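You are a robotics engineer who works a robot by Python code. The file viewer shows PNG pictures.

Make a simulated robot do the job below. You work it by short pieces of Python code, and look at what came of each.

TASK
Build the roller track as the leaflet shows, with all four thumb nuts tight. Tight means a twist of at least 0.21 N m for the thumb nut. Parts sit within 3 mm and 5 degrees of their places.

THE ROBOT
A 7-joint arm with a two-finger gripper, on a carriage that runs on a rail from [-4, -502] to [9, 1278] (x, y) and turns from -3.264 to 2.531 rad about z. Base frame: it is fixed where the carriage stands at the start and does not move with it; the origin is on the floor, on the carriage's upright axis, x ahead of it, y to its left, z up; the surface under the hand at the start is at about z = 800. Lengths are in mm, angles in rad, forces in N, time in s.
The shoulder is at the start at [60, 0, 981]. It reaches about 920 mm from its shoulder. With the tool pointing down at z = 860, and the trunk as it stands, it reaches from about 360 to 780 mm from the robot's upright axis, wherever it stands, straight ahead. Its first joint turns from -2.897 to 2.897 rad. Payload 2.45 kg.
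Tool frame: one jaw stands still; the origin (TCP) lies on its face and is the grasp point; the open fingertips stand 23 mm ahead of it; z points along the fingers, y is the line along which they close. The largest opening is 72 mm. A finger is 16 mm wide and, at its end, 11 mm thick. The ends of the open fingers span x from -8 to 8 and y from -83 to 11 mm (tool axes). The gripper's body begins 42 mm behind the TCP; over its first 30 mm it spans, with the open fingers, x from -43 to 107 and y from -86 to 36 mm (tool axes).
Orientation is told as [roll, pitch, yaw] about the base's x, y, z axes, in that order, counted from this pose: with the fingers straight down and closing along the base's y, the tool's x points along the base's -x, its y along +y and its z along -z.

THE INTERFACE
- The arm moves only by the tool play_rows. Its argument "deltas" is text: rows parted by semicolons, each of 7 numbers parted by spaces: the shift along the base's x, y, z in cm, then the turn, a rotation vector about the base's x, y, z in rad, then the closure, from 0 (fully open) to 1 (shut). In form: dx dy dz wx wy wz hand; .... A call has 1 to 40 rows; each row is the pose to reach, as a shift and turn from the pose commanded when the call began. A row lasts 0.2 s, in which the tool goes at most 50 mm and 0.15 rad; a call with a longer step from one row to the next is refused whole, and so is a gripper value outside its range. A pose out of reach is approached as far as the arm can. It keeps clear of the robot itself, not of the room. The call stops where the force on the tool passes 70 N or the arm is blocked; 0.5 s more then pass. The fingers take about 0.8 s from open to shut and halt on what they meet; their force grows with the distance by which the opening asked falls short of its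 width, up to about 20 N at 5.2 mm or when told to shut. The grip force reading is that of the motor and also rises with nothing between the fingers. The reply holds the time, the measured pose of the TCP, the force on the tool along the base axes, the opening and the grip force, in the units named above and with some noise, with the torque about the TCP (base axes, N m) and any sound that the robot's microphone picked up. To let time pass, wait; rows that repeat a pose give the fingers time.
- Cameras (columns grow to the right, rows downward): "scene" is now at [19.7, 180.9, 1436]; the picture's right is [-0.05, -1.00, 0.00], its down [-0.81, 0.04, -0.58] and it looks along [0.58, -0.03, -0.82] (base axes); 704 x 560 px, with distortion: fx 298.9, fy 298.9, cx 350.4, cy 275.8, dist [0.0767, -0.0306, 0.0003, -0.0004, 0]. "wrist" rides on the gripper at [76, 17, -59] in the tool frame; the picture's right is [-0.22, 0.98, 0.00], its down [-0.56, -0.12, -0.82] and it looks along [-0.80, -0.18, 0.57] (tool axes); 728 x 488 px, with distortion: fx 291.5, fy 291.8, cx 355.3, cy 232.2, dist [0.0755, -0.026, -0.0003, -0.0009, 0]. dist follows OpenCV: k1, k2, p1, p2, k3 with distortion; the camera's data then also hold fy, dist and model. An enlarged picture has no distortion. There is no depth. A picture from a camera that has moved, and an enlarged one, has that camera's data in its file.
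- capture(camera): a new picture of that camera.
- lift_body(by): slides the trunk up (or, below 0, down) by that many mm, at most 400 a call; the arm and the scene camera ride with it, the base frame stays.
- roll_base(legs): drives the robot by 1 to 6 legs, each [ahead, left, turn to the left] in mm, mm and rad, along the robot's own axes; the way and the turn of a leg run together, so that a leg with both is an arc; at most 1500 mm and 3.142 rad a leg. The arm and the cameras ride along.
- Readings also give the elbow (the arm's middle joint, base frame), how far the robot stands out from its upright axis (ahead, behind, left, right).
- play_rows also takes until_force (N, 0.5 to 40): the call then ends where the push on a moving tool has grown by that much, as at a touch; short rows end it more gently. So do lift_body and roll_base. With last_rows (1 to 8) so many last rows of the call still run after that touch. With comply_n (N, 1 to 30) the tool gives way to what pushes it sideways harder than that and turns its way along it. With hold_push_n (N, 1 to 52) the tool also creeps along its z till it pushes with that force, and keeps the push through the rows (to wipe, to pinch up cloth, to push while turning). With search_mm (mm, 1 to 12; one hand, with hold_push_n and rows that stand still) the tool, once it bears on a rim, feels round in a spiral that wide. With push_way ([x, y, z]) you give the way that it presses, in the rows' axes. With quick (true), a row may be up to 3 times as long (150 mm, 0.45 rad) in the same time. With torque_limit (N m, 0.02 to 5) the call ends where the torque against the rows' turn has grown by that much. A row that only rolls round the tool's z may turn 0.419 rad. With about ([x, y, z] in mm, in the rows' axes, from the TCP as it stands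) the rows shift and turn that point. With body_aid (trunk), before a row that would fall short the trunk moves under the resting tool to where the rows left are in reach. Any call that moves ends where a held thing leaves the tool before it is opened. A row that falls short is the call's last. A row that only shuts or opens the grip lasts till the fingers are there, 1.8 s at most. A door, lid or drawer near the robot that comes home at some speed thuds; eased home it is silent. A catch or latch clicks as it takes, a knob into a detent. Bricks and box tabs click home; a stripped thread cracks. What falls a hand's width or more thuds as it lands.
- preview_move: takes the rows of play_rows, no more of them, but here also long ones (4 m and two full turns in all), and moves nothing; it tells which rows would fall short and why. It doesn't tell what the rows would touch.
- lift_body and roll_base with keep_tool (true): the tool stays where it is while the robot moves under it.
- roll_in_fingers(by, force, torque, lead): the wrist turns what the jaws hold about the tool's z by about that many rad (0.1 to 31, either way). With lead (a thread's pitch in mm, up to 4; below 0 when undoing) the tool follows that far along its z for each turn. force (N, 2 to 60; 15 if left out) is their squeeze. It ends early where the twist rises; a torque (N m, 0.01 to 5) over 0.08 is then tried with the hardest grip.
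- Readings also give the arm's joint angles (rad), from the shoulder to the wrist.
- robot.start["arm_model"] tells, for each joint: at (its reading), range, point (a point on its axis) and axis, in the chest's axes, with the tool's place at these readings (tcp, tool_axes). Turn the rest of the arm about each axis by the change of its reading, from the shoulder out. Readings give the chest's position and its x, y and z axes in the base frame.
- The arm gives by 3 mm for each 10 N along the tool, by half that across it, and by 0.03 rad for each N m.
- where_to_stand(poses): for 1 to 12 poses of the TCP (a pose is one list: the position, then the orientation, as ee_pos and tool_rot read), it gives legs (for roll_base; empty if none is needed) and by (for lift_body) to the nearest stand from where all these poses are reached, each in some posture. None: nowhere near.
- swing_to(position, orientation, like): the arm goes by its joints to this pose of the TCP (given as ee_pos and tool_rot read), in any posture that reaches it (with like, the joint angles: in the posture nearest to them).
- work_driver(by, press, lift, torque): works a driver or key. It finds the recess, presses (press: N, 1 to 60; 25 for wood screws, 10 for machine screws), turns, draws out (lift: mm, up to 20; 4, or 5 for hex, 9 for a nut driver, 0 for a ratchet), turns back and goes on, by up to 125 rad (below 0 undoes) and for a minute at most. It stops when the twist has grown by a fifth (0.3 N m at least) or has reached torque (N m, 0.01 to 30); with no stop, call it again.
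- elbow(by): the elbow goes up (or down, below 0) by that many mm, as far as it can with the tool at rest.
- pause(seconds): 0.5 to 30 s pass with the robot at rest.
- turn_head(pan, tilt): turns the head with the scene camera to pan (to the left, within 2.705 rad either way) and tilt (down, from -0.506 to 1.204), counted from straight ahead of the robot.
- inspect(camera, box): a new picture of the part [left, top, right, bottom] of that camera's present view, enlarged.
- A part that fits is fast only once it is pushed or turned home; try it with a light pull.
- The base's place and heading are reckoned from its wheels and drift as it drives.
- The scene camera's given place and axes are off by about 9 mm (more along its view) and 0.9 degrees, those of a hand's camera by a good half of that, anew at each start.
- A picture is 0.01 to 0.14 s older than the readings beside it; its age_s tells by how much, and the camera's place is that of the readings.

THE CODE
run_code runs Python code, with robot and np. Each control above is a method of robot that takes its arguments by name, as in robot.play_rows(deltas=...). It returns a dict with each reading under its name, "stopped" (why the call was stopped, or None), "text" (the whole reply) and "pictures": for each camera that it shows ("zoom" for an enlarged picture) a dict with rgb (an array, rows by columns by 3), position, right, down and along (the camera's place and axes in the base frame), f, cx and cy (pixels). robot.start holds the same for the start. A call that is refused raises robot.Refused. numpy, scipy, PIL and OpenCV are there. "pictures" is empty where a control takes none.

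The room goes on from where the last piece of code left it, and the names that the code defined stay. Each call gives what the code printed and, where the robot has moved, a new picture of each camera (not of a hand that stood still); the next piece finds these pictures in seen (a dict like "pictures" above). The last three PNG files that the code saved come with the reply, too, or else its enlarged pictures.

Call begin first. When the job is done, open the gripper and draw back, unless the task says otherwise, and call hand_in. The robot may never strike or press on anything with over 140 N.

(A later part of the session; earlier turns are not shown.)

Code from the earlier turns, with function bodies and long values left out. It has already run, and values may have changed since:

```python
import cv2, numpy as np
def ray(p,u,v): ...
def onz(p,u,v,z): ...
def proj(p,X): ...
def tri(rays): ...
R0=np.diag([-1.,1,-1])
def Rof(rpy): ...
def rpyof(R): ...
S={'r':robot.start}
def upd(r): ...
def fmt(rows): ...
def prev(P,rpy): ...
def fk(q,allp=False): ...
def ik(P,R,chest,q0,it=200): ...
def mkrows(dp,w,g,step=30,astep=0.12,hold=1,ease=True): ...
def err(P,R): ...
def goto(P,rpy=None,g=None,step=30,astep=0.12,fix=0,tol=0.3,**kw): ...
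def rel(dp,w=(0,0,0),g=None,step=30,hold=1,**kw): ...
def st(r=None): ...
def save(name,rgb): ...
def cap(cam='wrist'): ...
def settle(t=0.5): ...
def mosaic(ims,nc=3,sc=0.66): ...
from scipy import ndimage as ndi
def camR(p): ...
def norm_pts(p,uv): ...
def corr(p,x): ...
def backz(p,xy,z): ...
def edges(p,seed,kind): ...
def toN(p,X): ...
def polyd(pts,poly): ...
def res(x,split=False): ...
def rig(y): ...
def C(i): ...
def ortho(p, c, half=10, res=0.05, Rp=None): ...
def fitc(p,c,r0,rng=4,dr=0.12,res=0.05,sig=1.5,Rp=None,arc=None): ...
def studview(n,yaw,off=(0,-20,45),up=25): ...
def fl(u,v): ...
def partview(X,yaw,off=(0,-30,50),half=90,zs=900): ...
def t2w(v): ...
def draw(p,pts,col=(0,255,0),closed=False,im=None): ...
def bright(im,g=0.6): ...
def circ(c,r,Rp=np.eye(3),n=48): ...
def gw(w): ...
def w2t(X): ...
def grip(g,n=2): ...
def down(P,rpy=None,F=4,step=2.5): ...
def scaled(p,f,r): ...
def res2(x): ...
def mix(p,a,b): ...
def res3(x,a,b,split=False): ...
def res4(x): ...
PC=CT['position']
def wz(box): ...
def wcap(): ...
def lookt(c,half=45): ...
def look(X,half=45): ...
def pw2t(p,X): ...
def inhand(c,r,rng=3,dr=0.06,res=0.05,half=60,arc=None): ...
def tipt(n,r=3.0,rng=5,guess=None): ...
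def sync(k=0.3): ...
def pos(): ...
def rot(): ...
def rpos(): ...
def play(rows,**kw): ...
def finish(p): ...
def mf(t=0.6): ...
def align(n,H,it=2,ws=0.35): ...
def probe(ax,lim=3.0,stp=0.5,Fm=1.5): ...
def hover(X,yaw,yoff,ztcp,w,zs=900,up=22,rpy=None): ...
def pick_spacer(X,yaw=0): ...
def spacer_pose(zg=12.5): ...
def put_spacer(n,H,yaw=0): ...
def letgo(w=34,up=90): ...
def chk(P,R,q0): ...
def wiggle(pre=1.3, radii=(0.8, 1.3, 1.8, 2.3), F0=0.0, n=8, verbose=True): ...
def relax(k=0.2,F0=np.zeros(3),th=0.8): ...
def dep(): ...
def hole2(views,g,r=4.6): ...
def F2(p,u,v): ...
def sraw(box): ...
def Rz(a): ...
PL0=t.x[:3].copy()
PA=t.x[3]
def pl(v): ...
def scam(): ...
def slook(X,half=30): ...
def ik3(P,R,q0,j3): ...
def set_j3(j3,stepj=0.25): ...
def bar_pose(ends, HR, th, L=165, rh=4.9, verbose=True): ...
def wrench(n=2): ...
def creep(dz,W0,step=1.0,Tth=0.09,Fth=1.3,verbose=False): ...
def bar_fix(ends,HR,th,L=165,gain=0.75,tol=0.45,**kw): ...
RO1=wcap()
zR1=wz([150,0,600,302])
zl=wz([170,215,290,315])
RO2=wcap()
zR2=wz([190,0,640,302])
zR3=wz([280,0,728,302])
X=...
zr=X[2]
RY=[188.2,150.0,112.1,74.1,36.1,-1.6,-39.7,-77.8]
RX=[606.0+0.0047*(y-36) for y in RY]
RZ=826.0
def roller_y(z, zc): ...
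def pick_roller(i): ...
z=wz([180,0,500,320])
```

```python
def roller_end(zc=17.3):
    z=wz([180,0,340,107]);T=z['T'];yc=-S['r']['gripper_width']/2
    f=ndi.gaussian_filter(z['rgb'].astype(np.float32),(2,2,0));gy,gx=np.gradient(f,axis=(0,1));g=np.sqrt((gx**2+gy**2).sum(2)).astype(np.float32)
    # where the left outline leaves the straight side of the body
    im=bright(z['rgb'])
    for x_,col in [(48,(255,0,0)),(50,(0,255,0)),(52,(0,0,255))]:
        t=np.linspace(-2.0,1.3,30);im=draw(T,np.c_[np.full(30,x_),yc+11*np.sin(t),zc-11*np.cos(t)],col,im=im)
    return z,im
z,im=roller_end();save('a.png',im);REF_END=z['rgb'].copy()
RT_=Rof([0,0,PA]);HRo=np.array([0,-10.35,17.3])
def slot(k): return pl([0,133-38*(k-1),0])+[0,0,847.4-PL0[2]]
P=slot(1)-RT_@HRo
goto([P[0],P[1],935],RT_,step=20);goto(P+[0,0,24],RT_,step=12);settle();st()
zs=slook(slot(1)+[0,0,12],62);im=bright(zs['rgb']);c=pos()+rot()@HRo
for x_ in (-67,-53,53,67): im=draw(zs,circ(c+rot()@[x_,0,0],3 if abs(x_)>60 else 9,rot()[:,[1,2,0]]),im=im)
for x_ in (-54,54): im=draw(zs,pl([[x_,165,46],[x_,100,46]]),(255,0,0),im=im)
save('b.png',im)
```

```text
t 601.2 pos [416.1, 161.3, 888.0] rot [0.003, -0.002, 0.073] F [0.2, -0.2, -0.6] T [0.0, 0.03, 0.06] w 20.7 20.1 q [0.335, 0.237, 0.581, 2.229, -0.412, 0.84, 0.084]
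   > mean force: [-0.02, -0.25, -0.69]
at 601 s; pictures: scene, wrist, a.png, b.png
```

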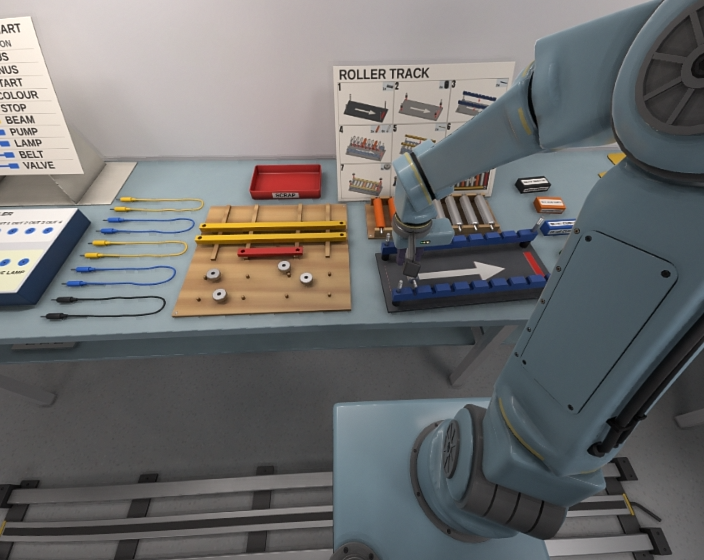

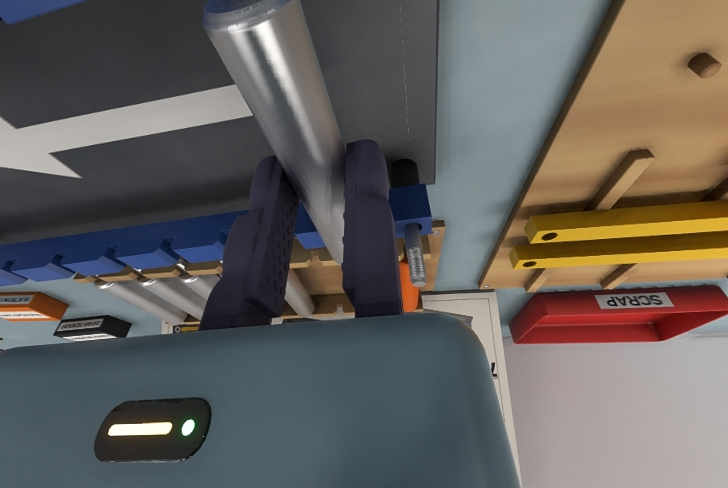

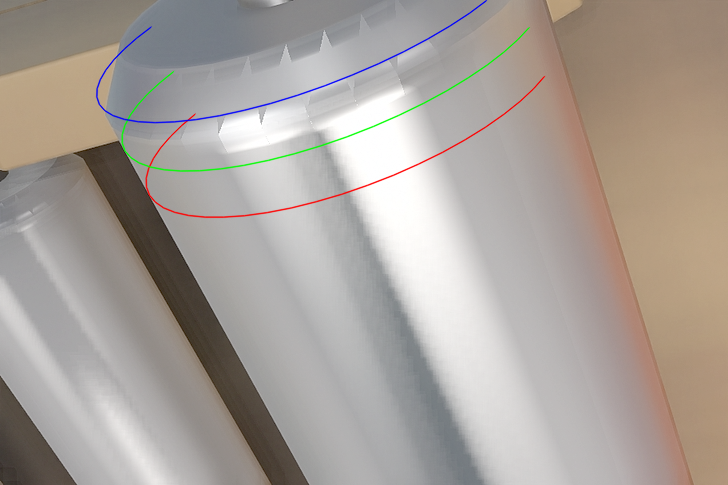

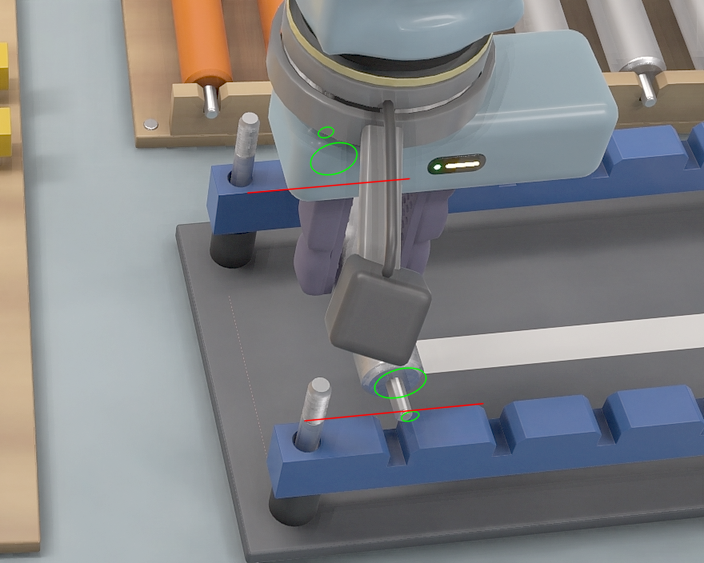

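```python
W0=wrench(3)
rel([0,0,-4],step=4,hold=0)
r=rel([0,0,-24],step=1.0,until_force=2.5);print('axis z',(rpos()+rot()@HRo)[2]);F,T=wrench(2);print(F-W0[0],T-W0[1]);st()
zs=slook(slot(1),62);save('b.png',bright(zs['rgb']))
z=wz([180,0,500,320]);save('a.png',bright(z['rgb']))
```

```text
STOPPED: stopped in row 15: the force on the tool changed by as much as was asked; the commanded pose now lies on the row's line, as far along as the tool got
axis z 854.9691058858325
[ 0.22 -0.35  0.72] [-0.   -0.06  0.  ]
t 607.9 pos [415.7, 162.0, 872.3] rot [0.003, -0.002, 0.073] F [-0.1, -0.2, 0.2] T [0.01, -0.07, 0.0] w 20.7 19.5 q [0.312, 0.269, 0.564, 2.25, -0.429, 0.782, 0.134]
   > mean force: [0.32, -0.27, -0.09]
at 608 s; pictures: scene, wrist, b.png, a.png
```

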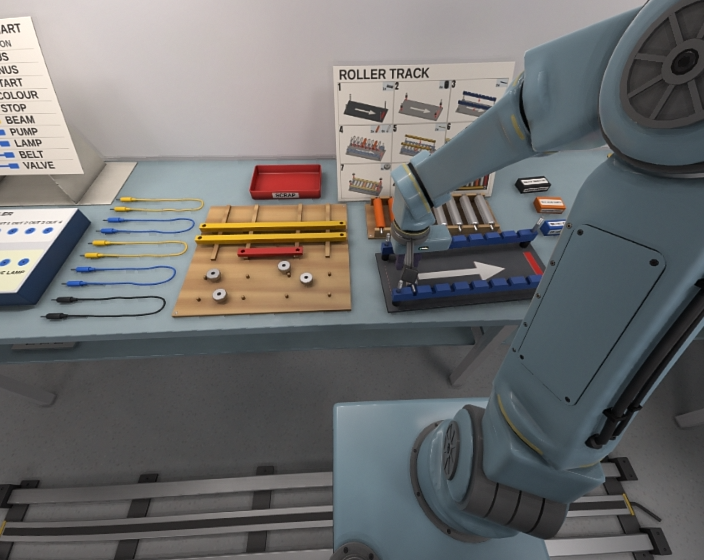

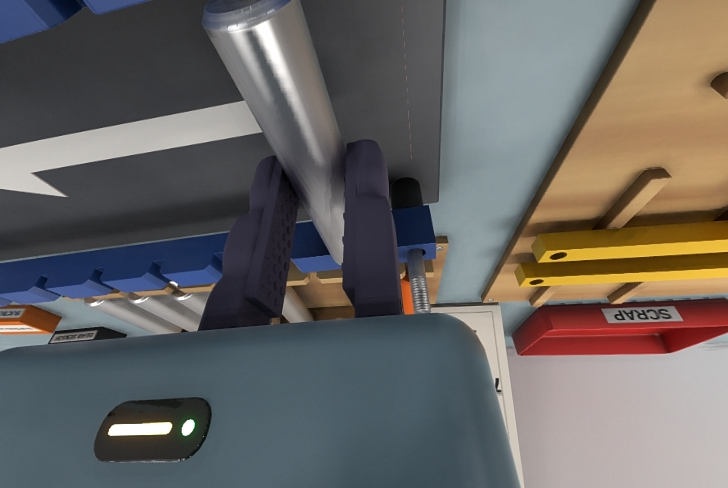

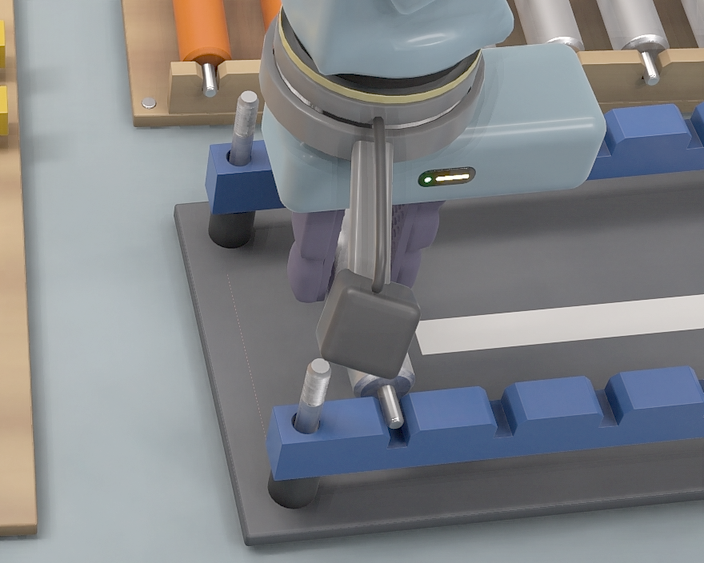

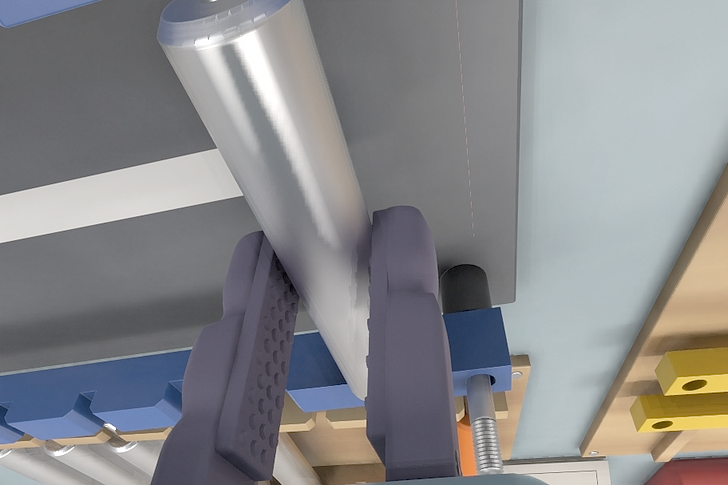

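```python
z=wz([60,180,460,330]);zt=pw2t(z,pl([62,133,46]));print(zt)
im=bright(ortho(z['T'],[-62,-30,zt[2]],(25,70),0.1,R0))
for k in range(-1,3):
    u=int((70-30+10.35+38*k)/0.1);cv2.line(im,(u,100),(u,400),(0,255,0),1)
save('a.png',im)
zs=slook(slot(1)+[-62,-15,0],30);im=bright(zs['rgb']);save('b.png',im)
save('c.png',bright(ortho(zs,pl([-62,133,46]),(25,45),0.1,Rz(PA))))
```

```text
[-61.48 -11.85  17.92]
at 608 s; pictures: a.png, b.png, c.png
```

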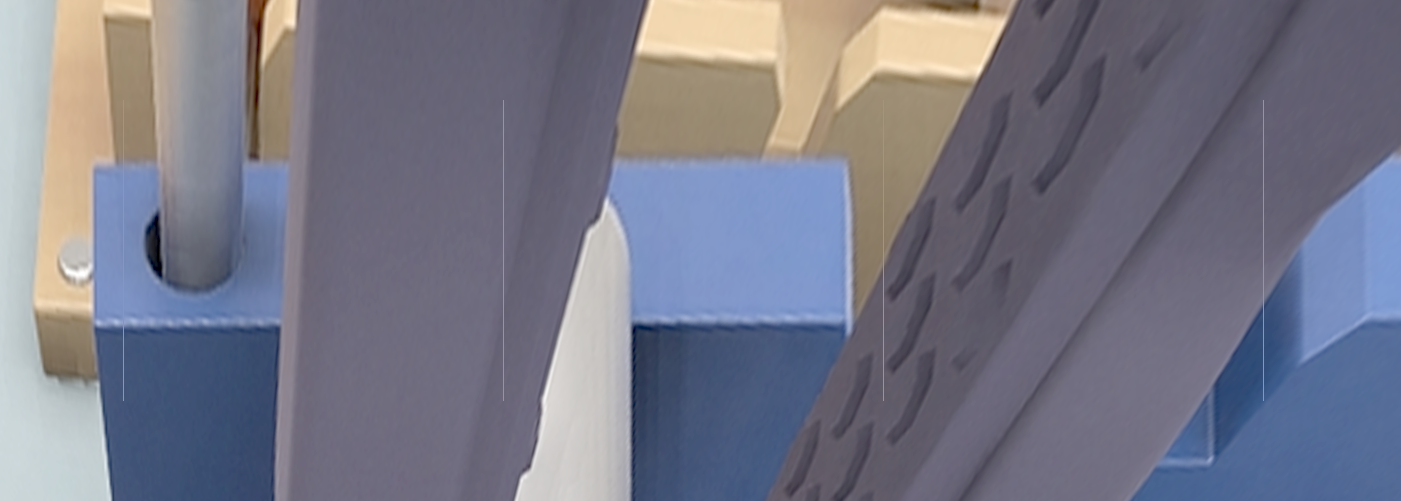

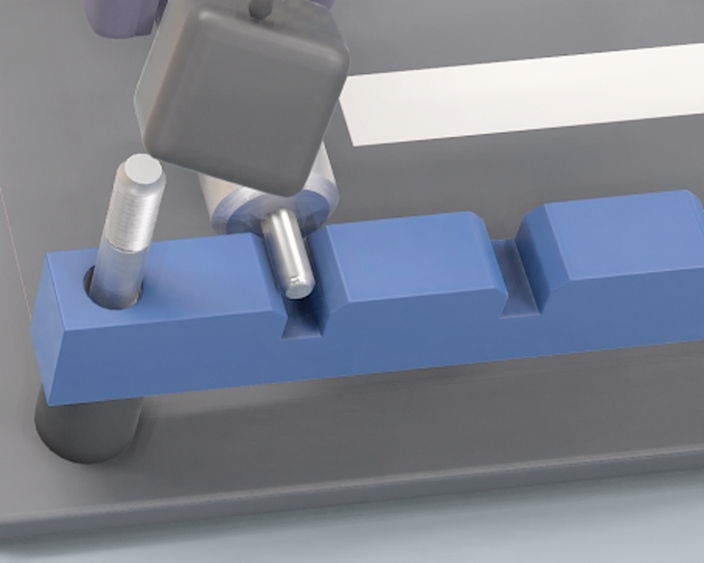

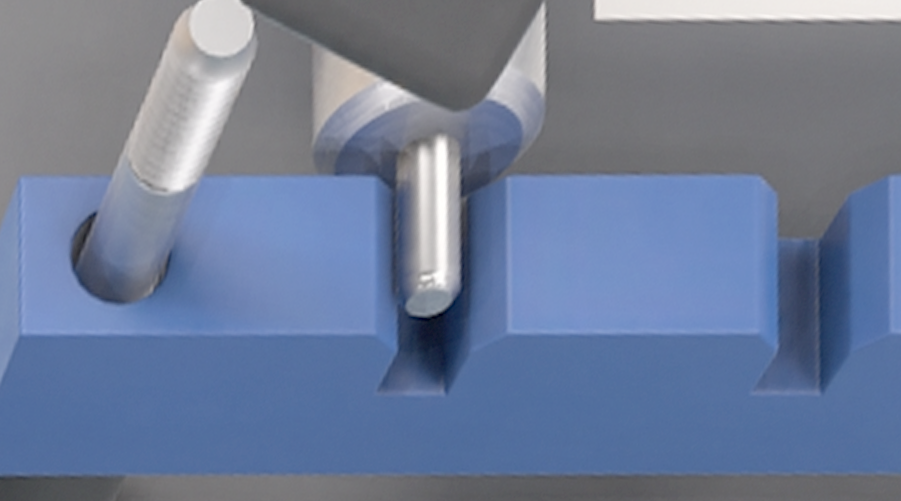

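```python
rel([0,-2.1,0],[0,0,-0.008],hold=0)
r=rel([0,0,-12],step=1.0,until_force=2.5);print('axis z',(rpos()+rot()@HRo)[2]);F,T=wrench(2);print(F-W0[0],T-W0[1]);st()
def roller_release():
    grip(gw(26));rel([0,1.8,0],hold=0);rel([0,0,20],step=5,hold=0);goto([pos()[0],pos()[1],935],step=20);settle()
if (rpos()+rot()@HRo)[2]<850:
    roller_release();zs=slook(slot(1)+[-20,-15,0],50);save('b.png',bright(zs['rgb']))
```

```text
STOPPED: stopped in row 4: the force on the tool changed by as much as was asked; the commanded pose now lies on the row's line, as far along as the tool got
axis z 853.1485445470165
[-0.06  0.37  0.36] [-0.02 -0.03  0.03]
t 610.7 pos [416.3, 160.4, 870.5] rot [0.005, -0.003, 0.065] F [0.0, 1.3, -0.9] T [0.01, 0.01, 0.03] w 20.7 19.9 q [0.314, 0.269, 0.56, 2.251, -0.428, 0.778, 0.138]
   > mean force: [0.22, 0.55, -0.53]
at 611 s; pictures: scene, wrist
```

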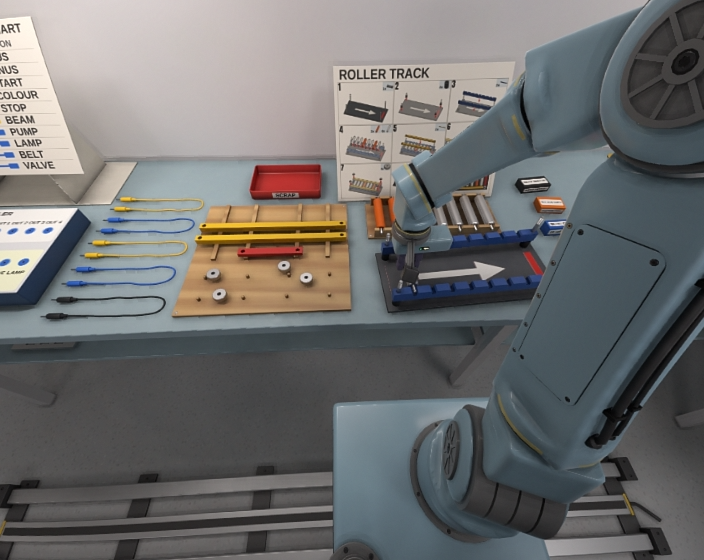

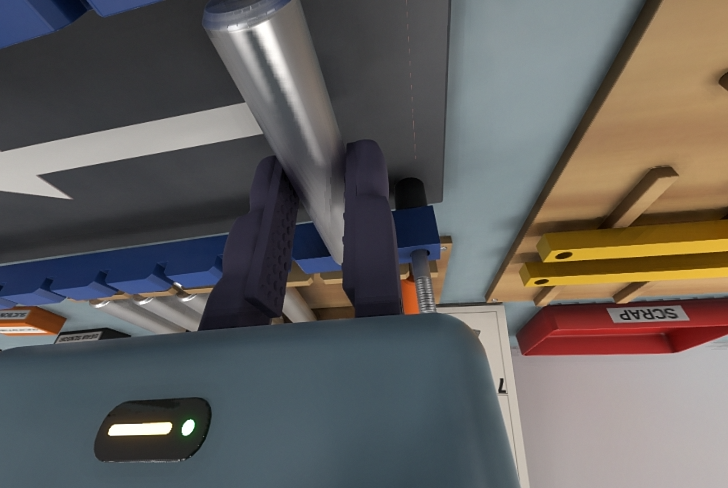

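```python
roller_release();zs=slook(slot(1)+[-20,-15,0],50);save('b.png',bright(zs['rgb']))
rel([0,-30,0]);settle();z=wz([250,80,550,281]);save('a.png',bright(z['rgb'])[::-1,::-1])
zs=slook(slot(1)+[-62,-15,0],30);save('c.png',bright(zs['rgb']))
```

```text
at 616 s; pictures: scene, wrist, b.png, a.png, c.png
```

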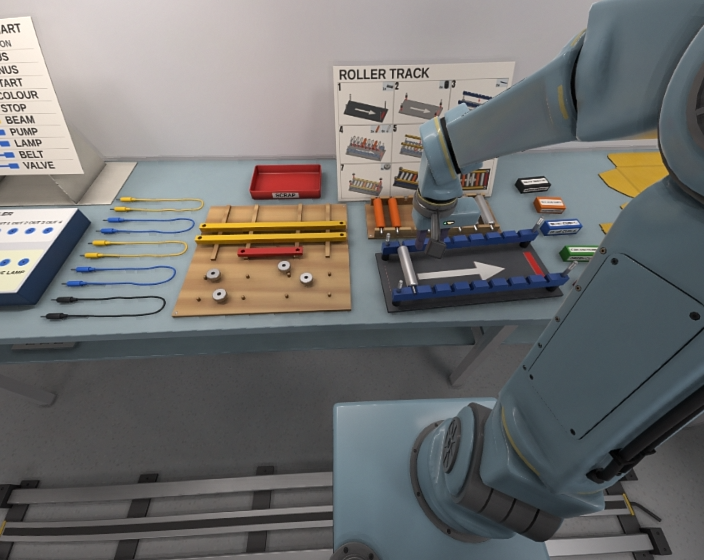

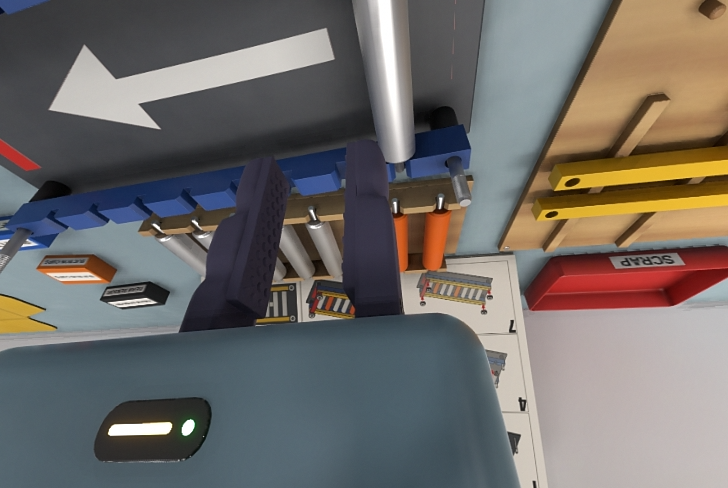

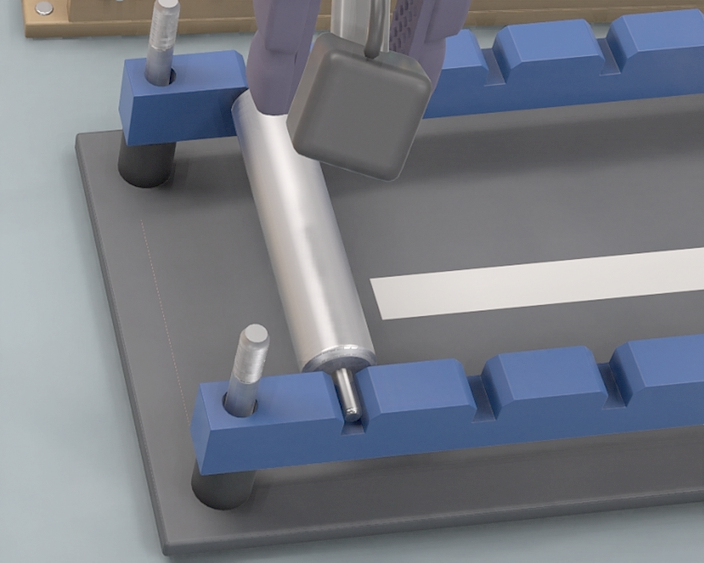

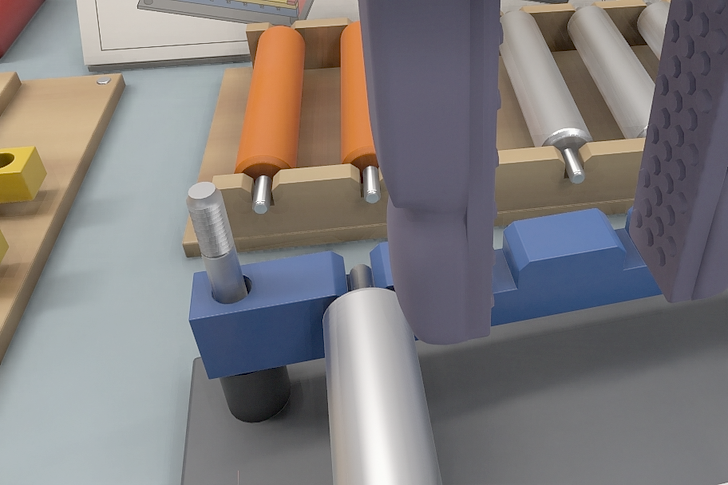

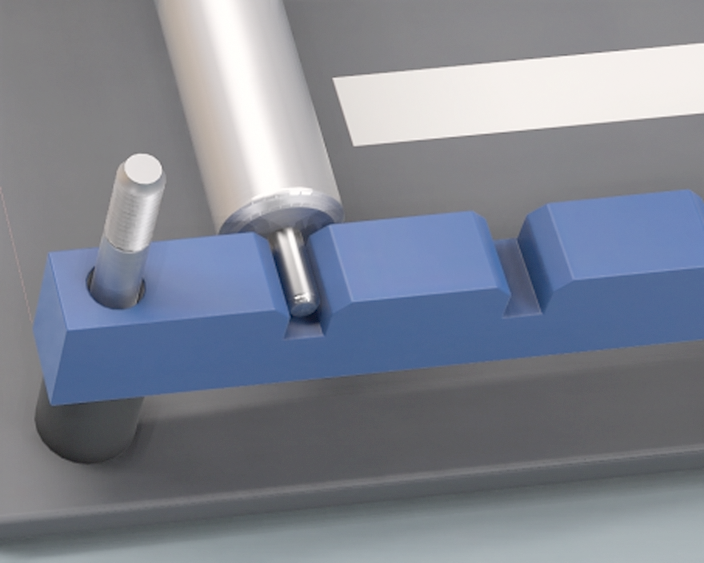

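```python
def place_roller(k,bias=(0,-0.9,0)):
    H=np.array([0,-S['r']['gripper_width']/2,17.3]);P=slot(k)-RT_@H+bias
    z,im=roller_end();IM.append(cv2.resize(im,(364,243)))
    goto([P[0],P[1],935],RT_,step=20);goto(P+[0,0,21],RT_,step=12);settle()
    r=rel([0,0,-24],step=1.0,until_force=2.5);za=(rpos()+rot()@H)[2];print('slot',k,'axis z',za.round(1),rpos())
    if za>856.3:
        print('too high; holding');return False
    roller_release()
    return True
IM=[]
for i,k in [(3,2),(4,3)]:
    pick_roller(i)
    if not place_roller(k): break
goto([pos()[0],pos()[1]-45,935]);settle()
save('a.png',mosaic(IM,2,1))
z=wz([300,30,660,271]);save('c.png',bright(z['rgb'])[::-1,::-1])
zs=slook(slot(2)+[-50,0,0],45);save('b.png',bright(zs['rgb']))
```

```text
hover [-14.25 -14.25 -14.25] [ -0.72 -13.29  41.71]
[0.22 0.01 0.02] [607.1  85.2 843.3]
grip [ 0.11 -1.09  0.06] 20.6
(array([ 0.01, -0.03, -0.33]), array([-0.01,  0.01,  0.  ]))
t 634.8 pos [576.9, 84.5, 937.6] rot [0.001, 0.004, -0.008] F [-0.3, -0.5, 0.0] T [-0.01, 0.01, 0.0] w 20.6 19.6 q [0.351, 0.501, 0.466, 1.628, -0.599, 1.265, -0.161]
   > mean force: [0.03, 0.04, -0.59]
STOPPED: stopped in row 22: the force on the tool changed by as much as was asked; the commanded pose now lies on the row's line, as far along as the tool got
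slot 2 axis z 850.5 [418.3 122.  867.8]
hover [-15.05 -15.05 -15.05] [ -0.11 -13.88  41.89]
[ 0.05 -0.21  0.11] [606.2  47.2 843.6]
grip [ 0.17 -1.05  0.05] 20.8
(array([-0.04, -0.07, -0.64]), array([ 0.03, -0.02, -0.01]))
t 667.3 pos [576.2, 45.3, 936.8] rot [0.001, 0.001, -0.008] F [-0.5, -0.5, -0.8] T [0.02, 0.0, 0.03] w 20.8 19.8 q [0.382, 0.497, 0.403, 1.62, -0.562, 1.258, -0.264]
   > mean force: [0.11, -0.04, -0.45]
STOPPED: stopped in row 22: the force on the tool changed by as much as was asked; the commanded pose now lies on the row's line, as far along as the tool got
slot 3 axis z 849.6 [421.1  85.1 866.9]
at 683 s; pictures: scene, wrist, a.png, c.png, b.png
```

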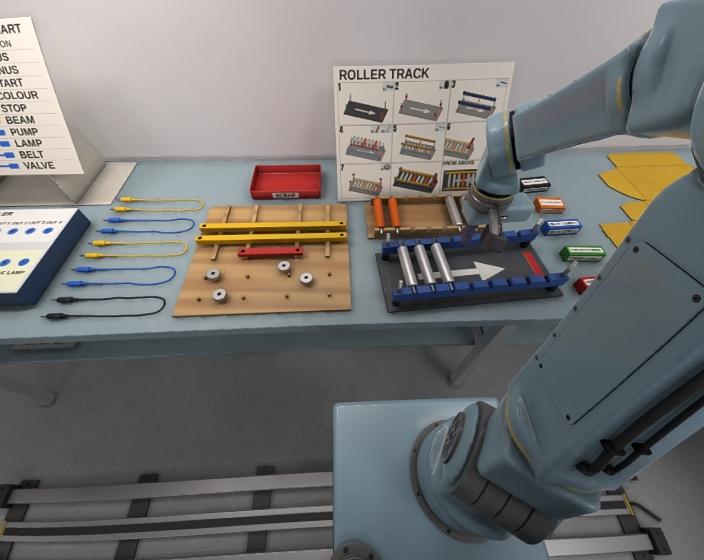

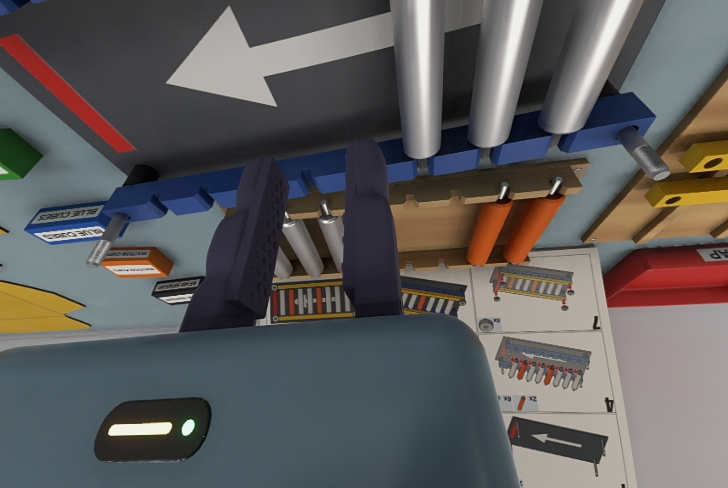

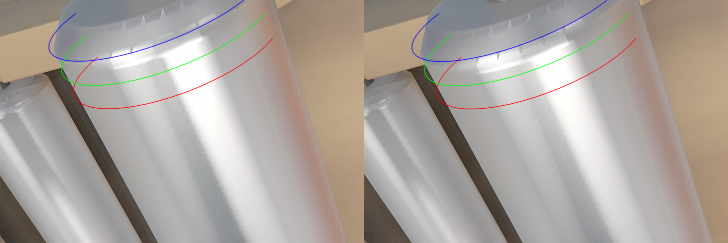

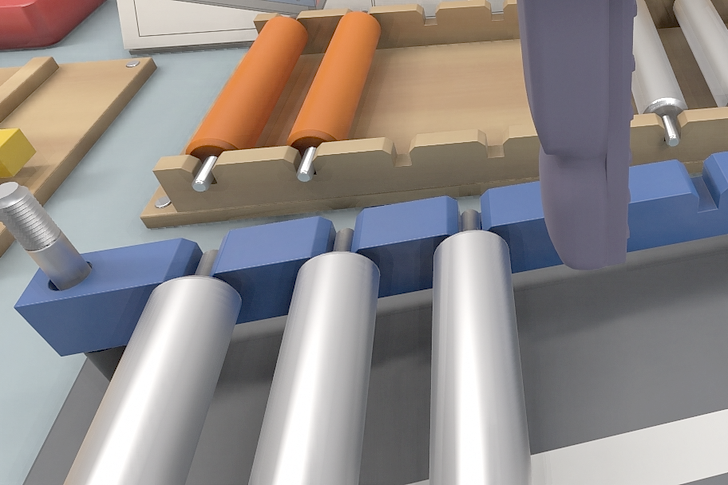

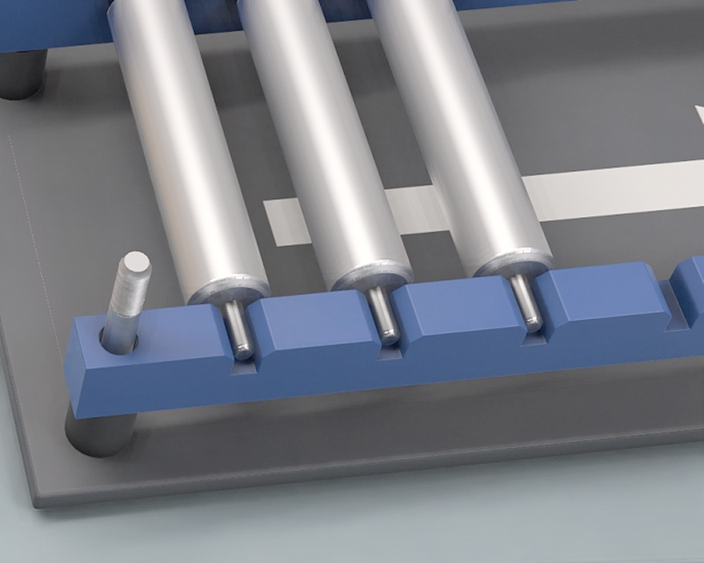

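```python
IM=[]
RY=[y-1.0 for y in RY]
for i,k in [(1,4),(5,5),(6,6)]:
    pick_roller(i)
    if not place_roller(k): break
else:
    goto([pos()[0],pos()[1]-45,935]);settle()
save('a.png',mosaic(IM,3,1))
z=wz([300,30,660,271]);save('c.png',bright(z['rgb'])[::-1,::-1])
zs=slook(slot(4)+[-50,0,0],55);save('b.png',bright(zs['rgb']))
```

```text
hover [-13.25 -13.3  -13.3 ] [ -0.6  -13.96  40.59]
[0.09 0.04 0.24] [606.1 162.2 843.5]
grip [-0.32 -3.03  0.04] 21.0
(array([-0.14, -0.06, -0.54]), array([ 0.01, -0.03, -0.01]))
t 701.2 pos [575.7, 159.4, 935.6] rot [0.002, 0.002, -0.002] F [-0.5, 0.3, -1.0] T [0.01, 0.04, -0.02] w 21.0 20.2 q [0.19, 0.508, 0.449, 1.616, -0.593, 1.265, -0.026]
   > mean force: [-0.08, -0.22, -0.68]
STOPPED: stopped in row 21: the force on the tool changed by as much as was asked; the commanded pose now lies on the row's line, as far along as the tool got
slot 4 axis z 849.4 [423.7  46.9 866.7]
hover [-13.2  -13.2  -13.15] [  0.19 -13.69  41.55]
[ 0.07 -0.19  0.06] [606.5  10.6 842.9]
grip [-0.3  -2.73  0.04] 20.9
(array([ 0.12, -0.04, -0.74]), array([0.01, 0.  , 0.  ]))
t 734.0 pos [576.1, 8.2, 935.5] rot [-0.004, -0.002, -0.007] F [-0.1, -0.2, -0.9] T [0.0, 0.0, -0.05] w 20.9 20.5 q [0.438, 0.508, 0.387, 1.607, -0.562, 1.257, -0.333]
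   > mean force: [-0.03, 0.26, -0.67]
STOPPED: stopped in row 24: the force on the tool changed by as much as was asked; the commanded pose now lies on the row's line, as far along as the tool got
slot 5 axis z 848.7 [426.7   8.8 866. ]
hover [-12.3  -12.3  -12.35] [ -0.38 -13.56  41.41]
[-0.02 -0.23  0.05] [605.5 -27.2 843.6]
grip [-0.01 -4.05 -0.2 ] 21.0
(array([ 0.1 , -0.22, -0.76]), array([ 0.01,  0.  , -0.01]))
t 766.0 pos [575.3, -28.2, 934.1] rot [0.002, 0.001, -0.004] F [-0.1, -0.5, -0.3] T [0.02, 0.03, -0.03] w 21.0 20.3 q [0.49, 0.525, 0.368, 1.571, -0.559, 1.279, -0.428]
   > mean force: [-0.1, -0.05, -0.4]
STOPPED: stopped in row 23: the force on the tool changed by as much as was asked; the commanded pose now lies on the row's line, as far along as the tool got
slot 6 axis z 849.3 [429.2 -30.2 866.6]
at 782 s; pictures: scene, wrist, a.png, c.png, b.png
```

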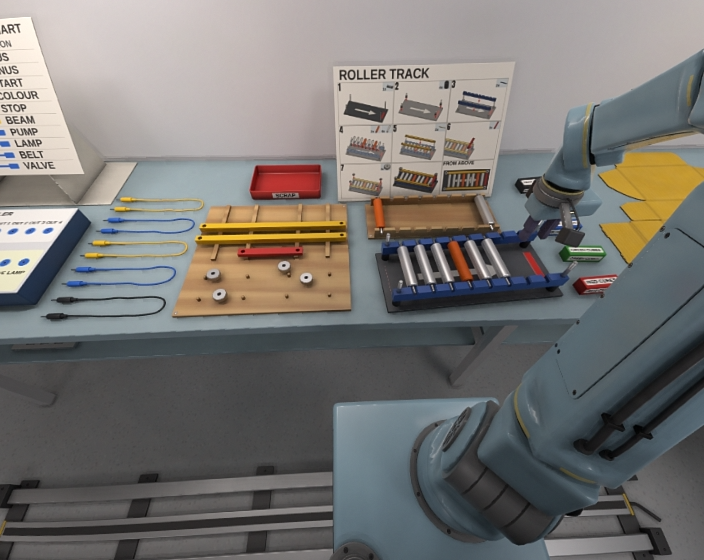

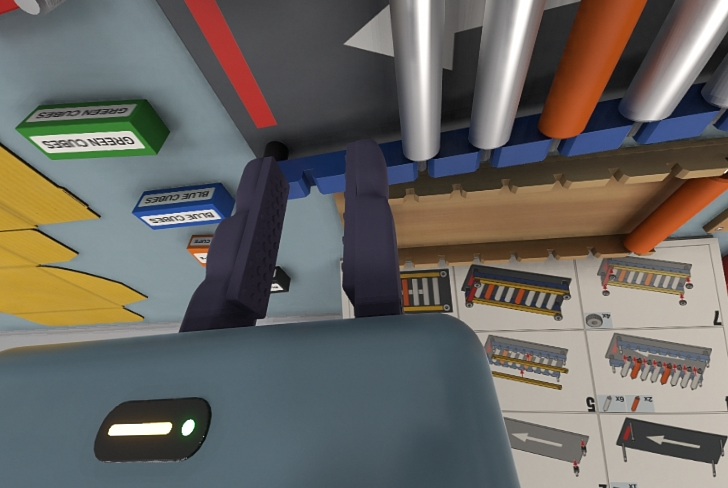

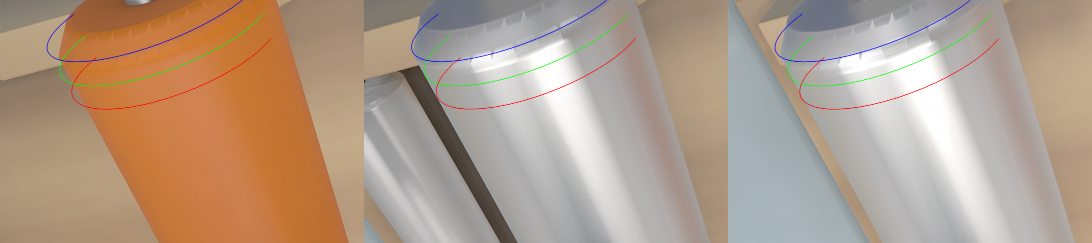

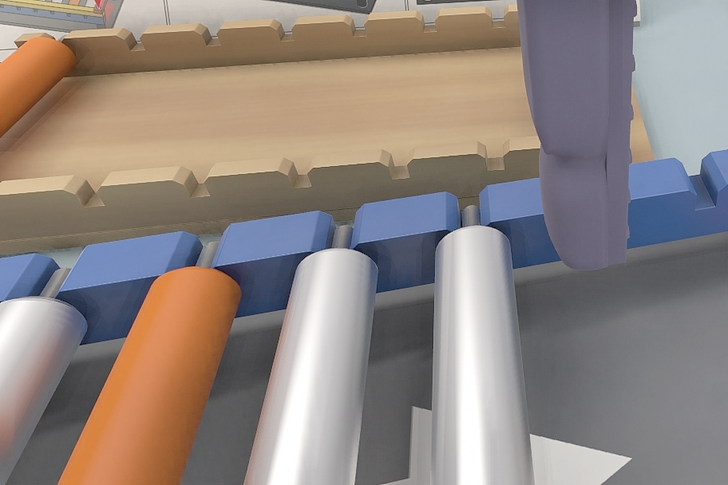

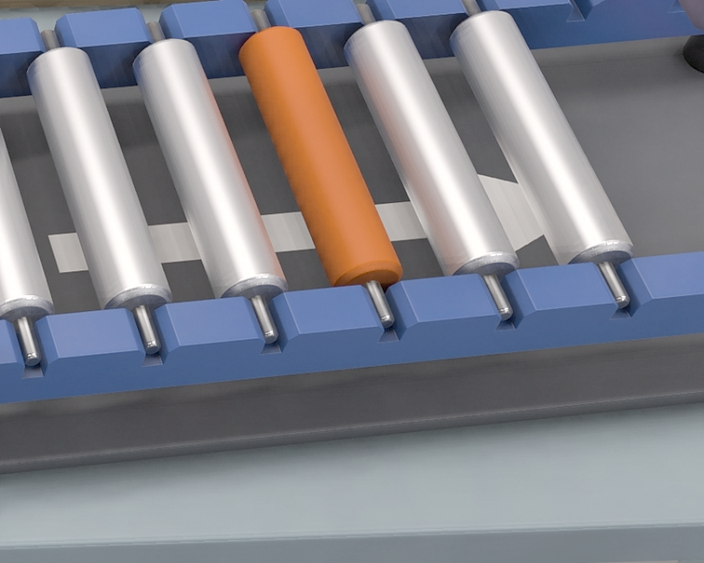

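```python
IM=[]
for i,k in [(0,7),(7,8)]:
    pick_roller(i)
    if not place_roller(k): break
else:
    goto([pos()[0],pos()[1],950]);goto([420,-20,950]);settle()
save('a.png',mosaic(IM,3,1))
z=wz([60,0,420,241]);save('c.png',bright(z['rgb'])[::-1,::-1])
zs=slook(slot(7)+[-50,0,0],55);save('b.png',bright(zs['rgb']))
```

```text
hover [-13.55 -13.5  -13.45] [  0.41 -14.11  41.44]
[ 0.17 -0.11  0.25] [607.1 200.4 843.6]
grip [-0.12 -1.68 -0.03] 20.9
(array([ 0.12, -0.18, -0.66]), array([0.03, 0.  , 0.01]))
t 801.1 pos [575.9, 199.5, 935.7] rot [0.001, -0.003, -0.01] F [0.2, -0.7, -1.4] T [0.02, 0.02, 0.0] w 20.9 20.2 q [0.112, 0.518, 0.445, 1.6, -0.597, 1.265, 0.058]
   > mean force: [0.04, 0.34, -1.29]
STOPPED: stopped in row 20: the force on the tool changed by as much as was asked; the commanded pose now lies on the row's line, as far along as the tool got
slot 7 axis z 849.5 [430.7 -67.1 866.8]
hover [-13. -13. -13.] [ -0.08 -13.16  41.43]
[-0.05 -0.11 -0.01] [605.3 -65.4 843.5]
grip [ 0.12 -2.47  0.  ] 20.8
(array([ 0.11,  0.12, -0.49]), array([0.01, 0.  , 0.  ]))
t 834.8 pos [576.6, -66.4, 933.6] rot [0.003, -0.001, -0.005] F [0.7, 0.7, -1.8] T [0.03, 0.02, 0.01] w 20.8 20.3 q [0.534, 0.546, 0.337, 1.531, -0.55, 1.292, -0.515]
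   > mean force: [0.37, 0.05, -0.53]
STOPPED: stopped in row 23: the force on the tool changed by as much as was asked; the commanded pose now lies on the row's line, as far along as the tool got
slot 8 axis z 848.7 [ 432.9 -104.1  866. ]
at 852 s; pictures: scene, wrist, a.png, c.png, b.png
```

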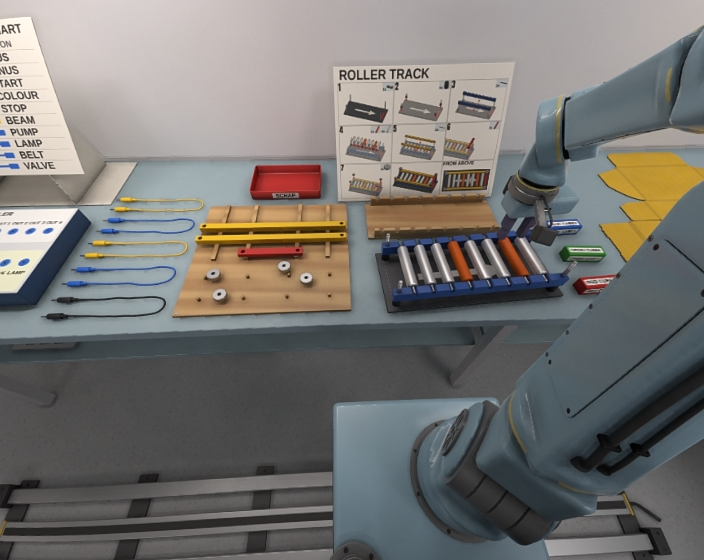

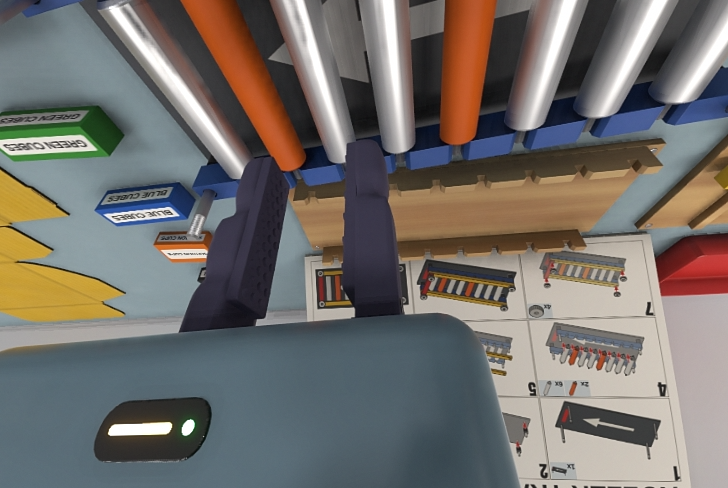

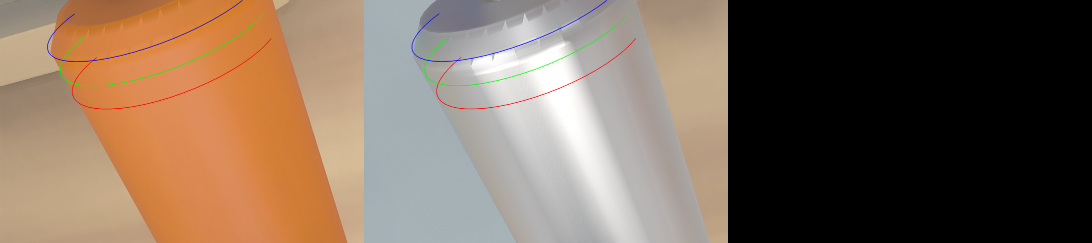

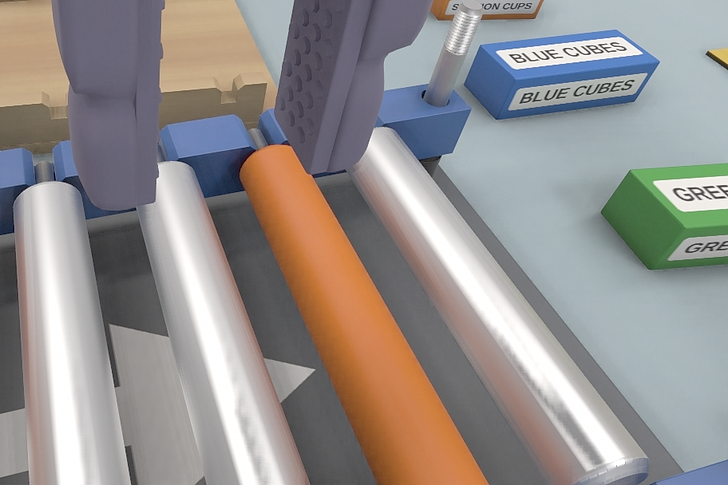

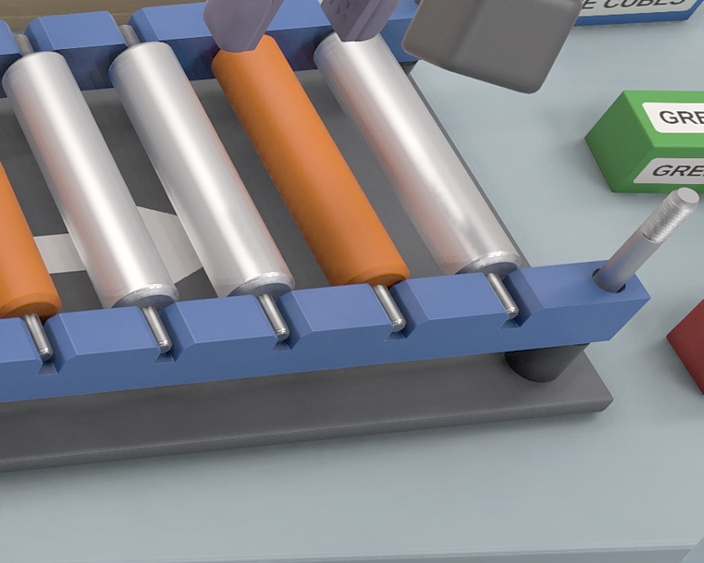

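```python
goto([470,200,950],[0,0,0],g=gw(50));goto([545,322,935]);goto([545,322,880]);settle();zY1=look([555,285,828],125)
goto([555,310,890],[0,0,0.7]);goto([535,300,880],[0,0,1.5]);settle();st();zY2=look([555,285,828],125)
ims=[]
Y1R,fs=hole2([zY1,zY2],[534.5,284,828.],4.85);ims+=[f['im'] for f in fs]
Y2R,fs=hole2([zY1,zY2],[575.5,284,828.],4.85);ims+=[f['im'] for f in fs]
save('m.png',mosaic(ims,4,1));save('a.png',bright(zY1['rgb'])[::-1,::-1]);save('b.png',bright(zY2['rgb'])[::-1,::-1])
```

```text
t 862.8 pos [534.3, 300.0, 878.3] rot [0.002, 0.002, 1.497] F [0.7, 0.6, -0.8] T [0.01, -0.01, 0.01] w 49.6 0.0 q [0.152, 0.667, 0.833, 1.721, -0.897, 1.192, -0.939]
   > mean force: [0.1, -0.18, -0.09]
[([536.0, 284.0, 828.0], np.float64(4.89)), ([536.6, 286.2, 828.0], np.float64(4.98))] -> [535.6  285.03 829.87] [0.62 0.62]
[([576.8, 283.8, 828.0], np.float64(4.96)), ([577.5, 286.1, 828.0], np.float64(4.98))] -> [575.75 284.81 829.97] [0.57 0.57]
at 863 s; pictures: scene, wrist, m.png, a.png, b.png
```

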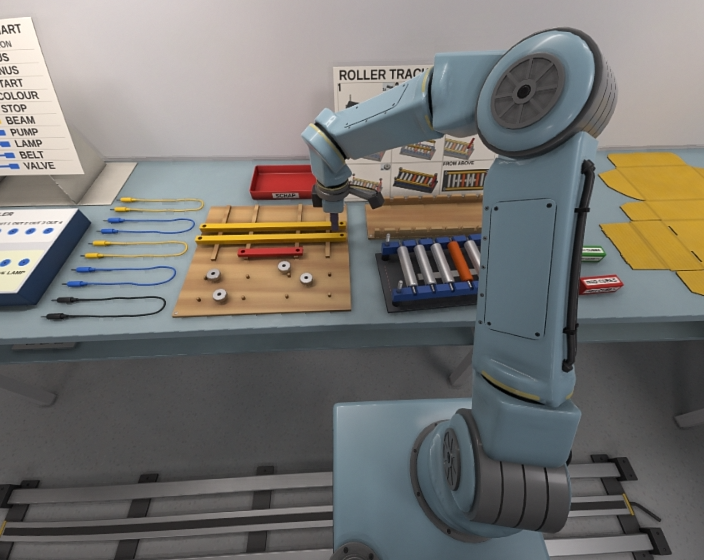

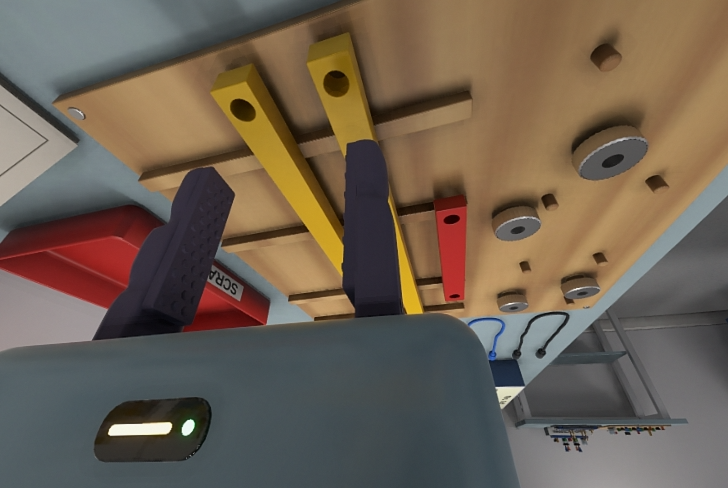

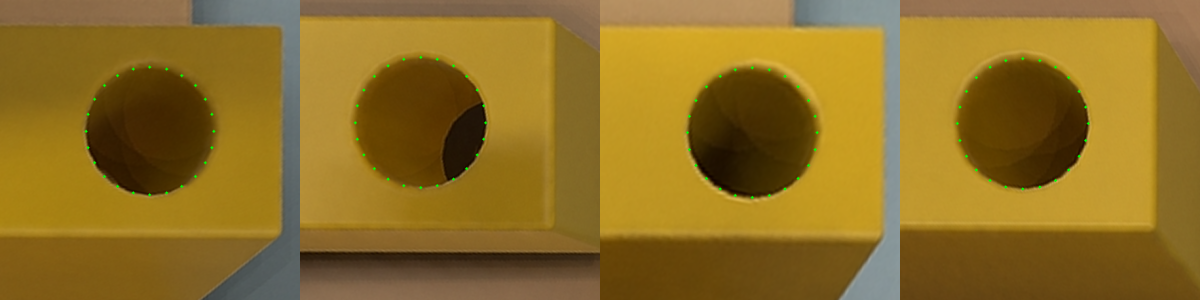

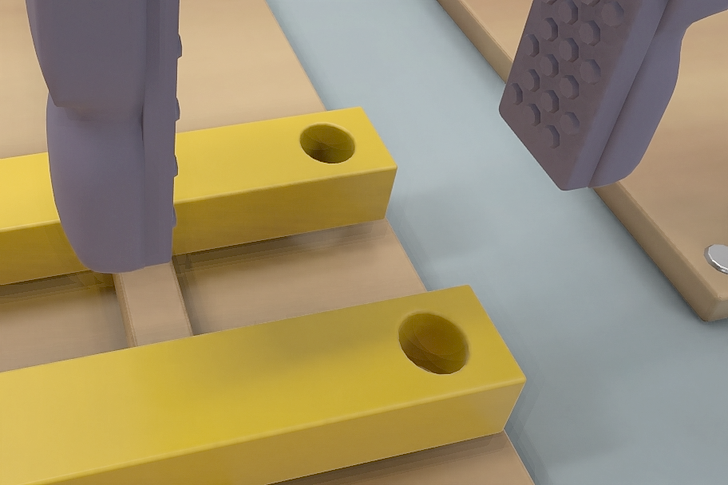

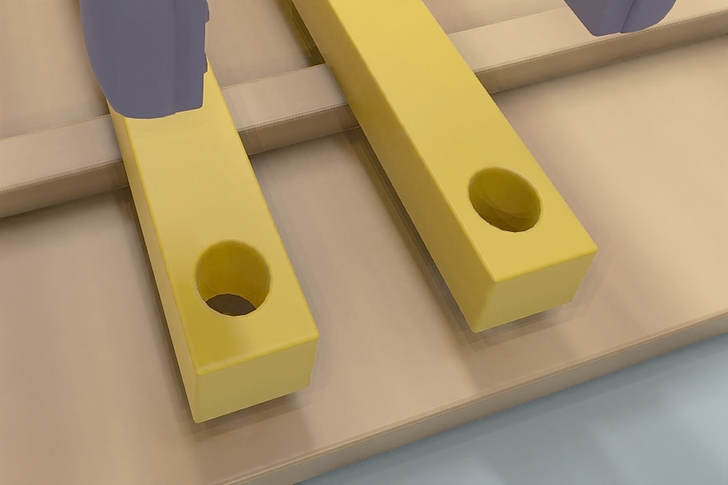

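```python
print(tri([F2(zY1,525,380),F2(zY2,197,373)]),tri([F2(zY1,505,431),F2(zY2,195,423)]))
def bar_y(z,zt,xs=(35,25,15),yr=(-16,-5),w=15.8):
    T=z['T'];out=[]
    for x in xs:
        im=ortho(T,[x,-10,zt],(2,20),0.05,R0).astype(float).mean(0);g=np.linalg.norm(np.gradient(ndi.gaussian_filter1d(im,2,axis=0),axis=0),axis=1)
        ys=-10+20-np.arange(len(g))*0.05;yc=np.arange(*yr,0.05)
        sc=np.sqrt(np.interp(yc+w/2,ys[::-1],g[::-1]))+np.sqrt(np.interp(yc-w/2,ys[::-1],g[::-1]));out.append(yc[sc.argmax()])
    return np.array(out)
a=-0.0047;RB=Rof([0,0,-np.pi/2+a])
MY=np.array([576.6,449.8,829.3])
goto([540,330,910],[0,0,0.8],g=gw(24));goto([570,430,905],[0,0,-0.8]);hover(MY,-np.pi/2+a,-10,839.7,24,zs=895,up=24);st()
z=wz([200,0,560,241]);print(pw2t(z,MY),bar_y(z,pw2t(z,MY)[2]));save('a.png',bright(ortho(z['T'],[0,-10,pw2t(z,MY)[2]],(55,25),0.15,R0)))
```

```text
(array([527.77, 275.36, 829.7 ]), [0.6118150998571579, 0.6118150998571176]) (array([527.54, 275.02, 816.74]), [0.674134645012331, 0.6741346450121617])
t 871.9 pos [585.7, 448.4, 863.5] rot [-0.002, -0.001, -1.574] F [-0.4, -0.5, 0.2] T [0.0, 0.0, 0.01] w 23.4 0.1 q [-0.51, 0.822, 0.155, 1.199, -0.503, 1.337, 1.866]
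   > mean force: [-0.01, -0.08, -0.03]
[-0.16 -9.43 34.51] [-9.7  -9.7  -9.75]
at 872 s; pictures: scene, wrist, a.png
```

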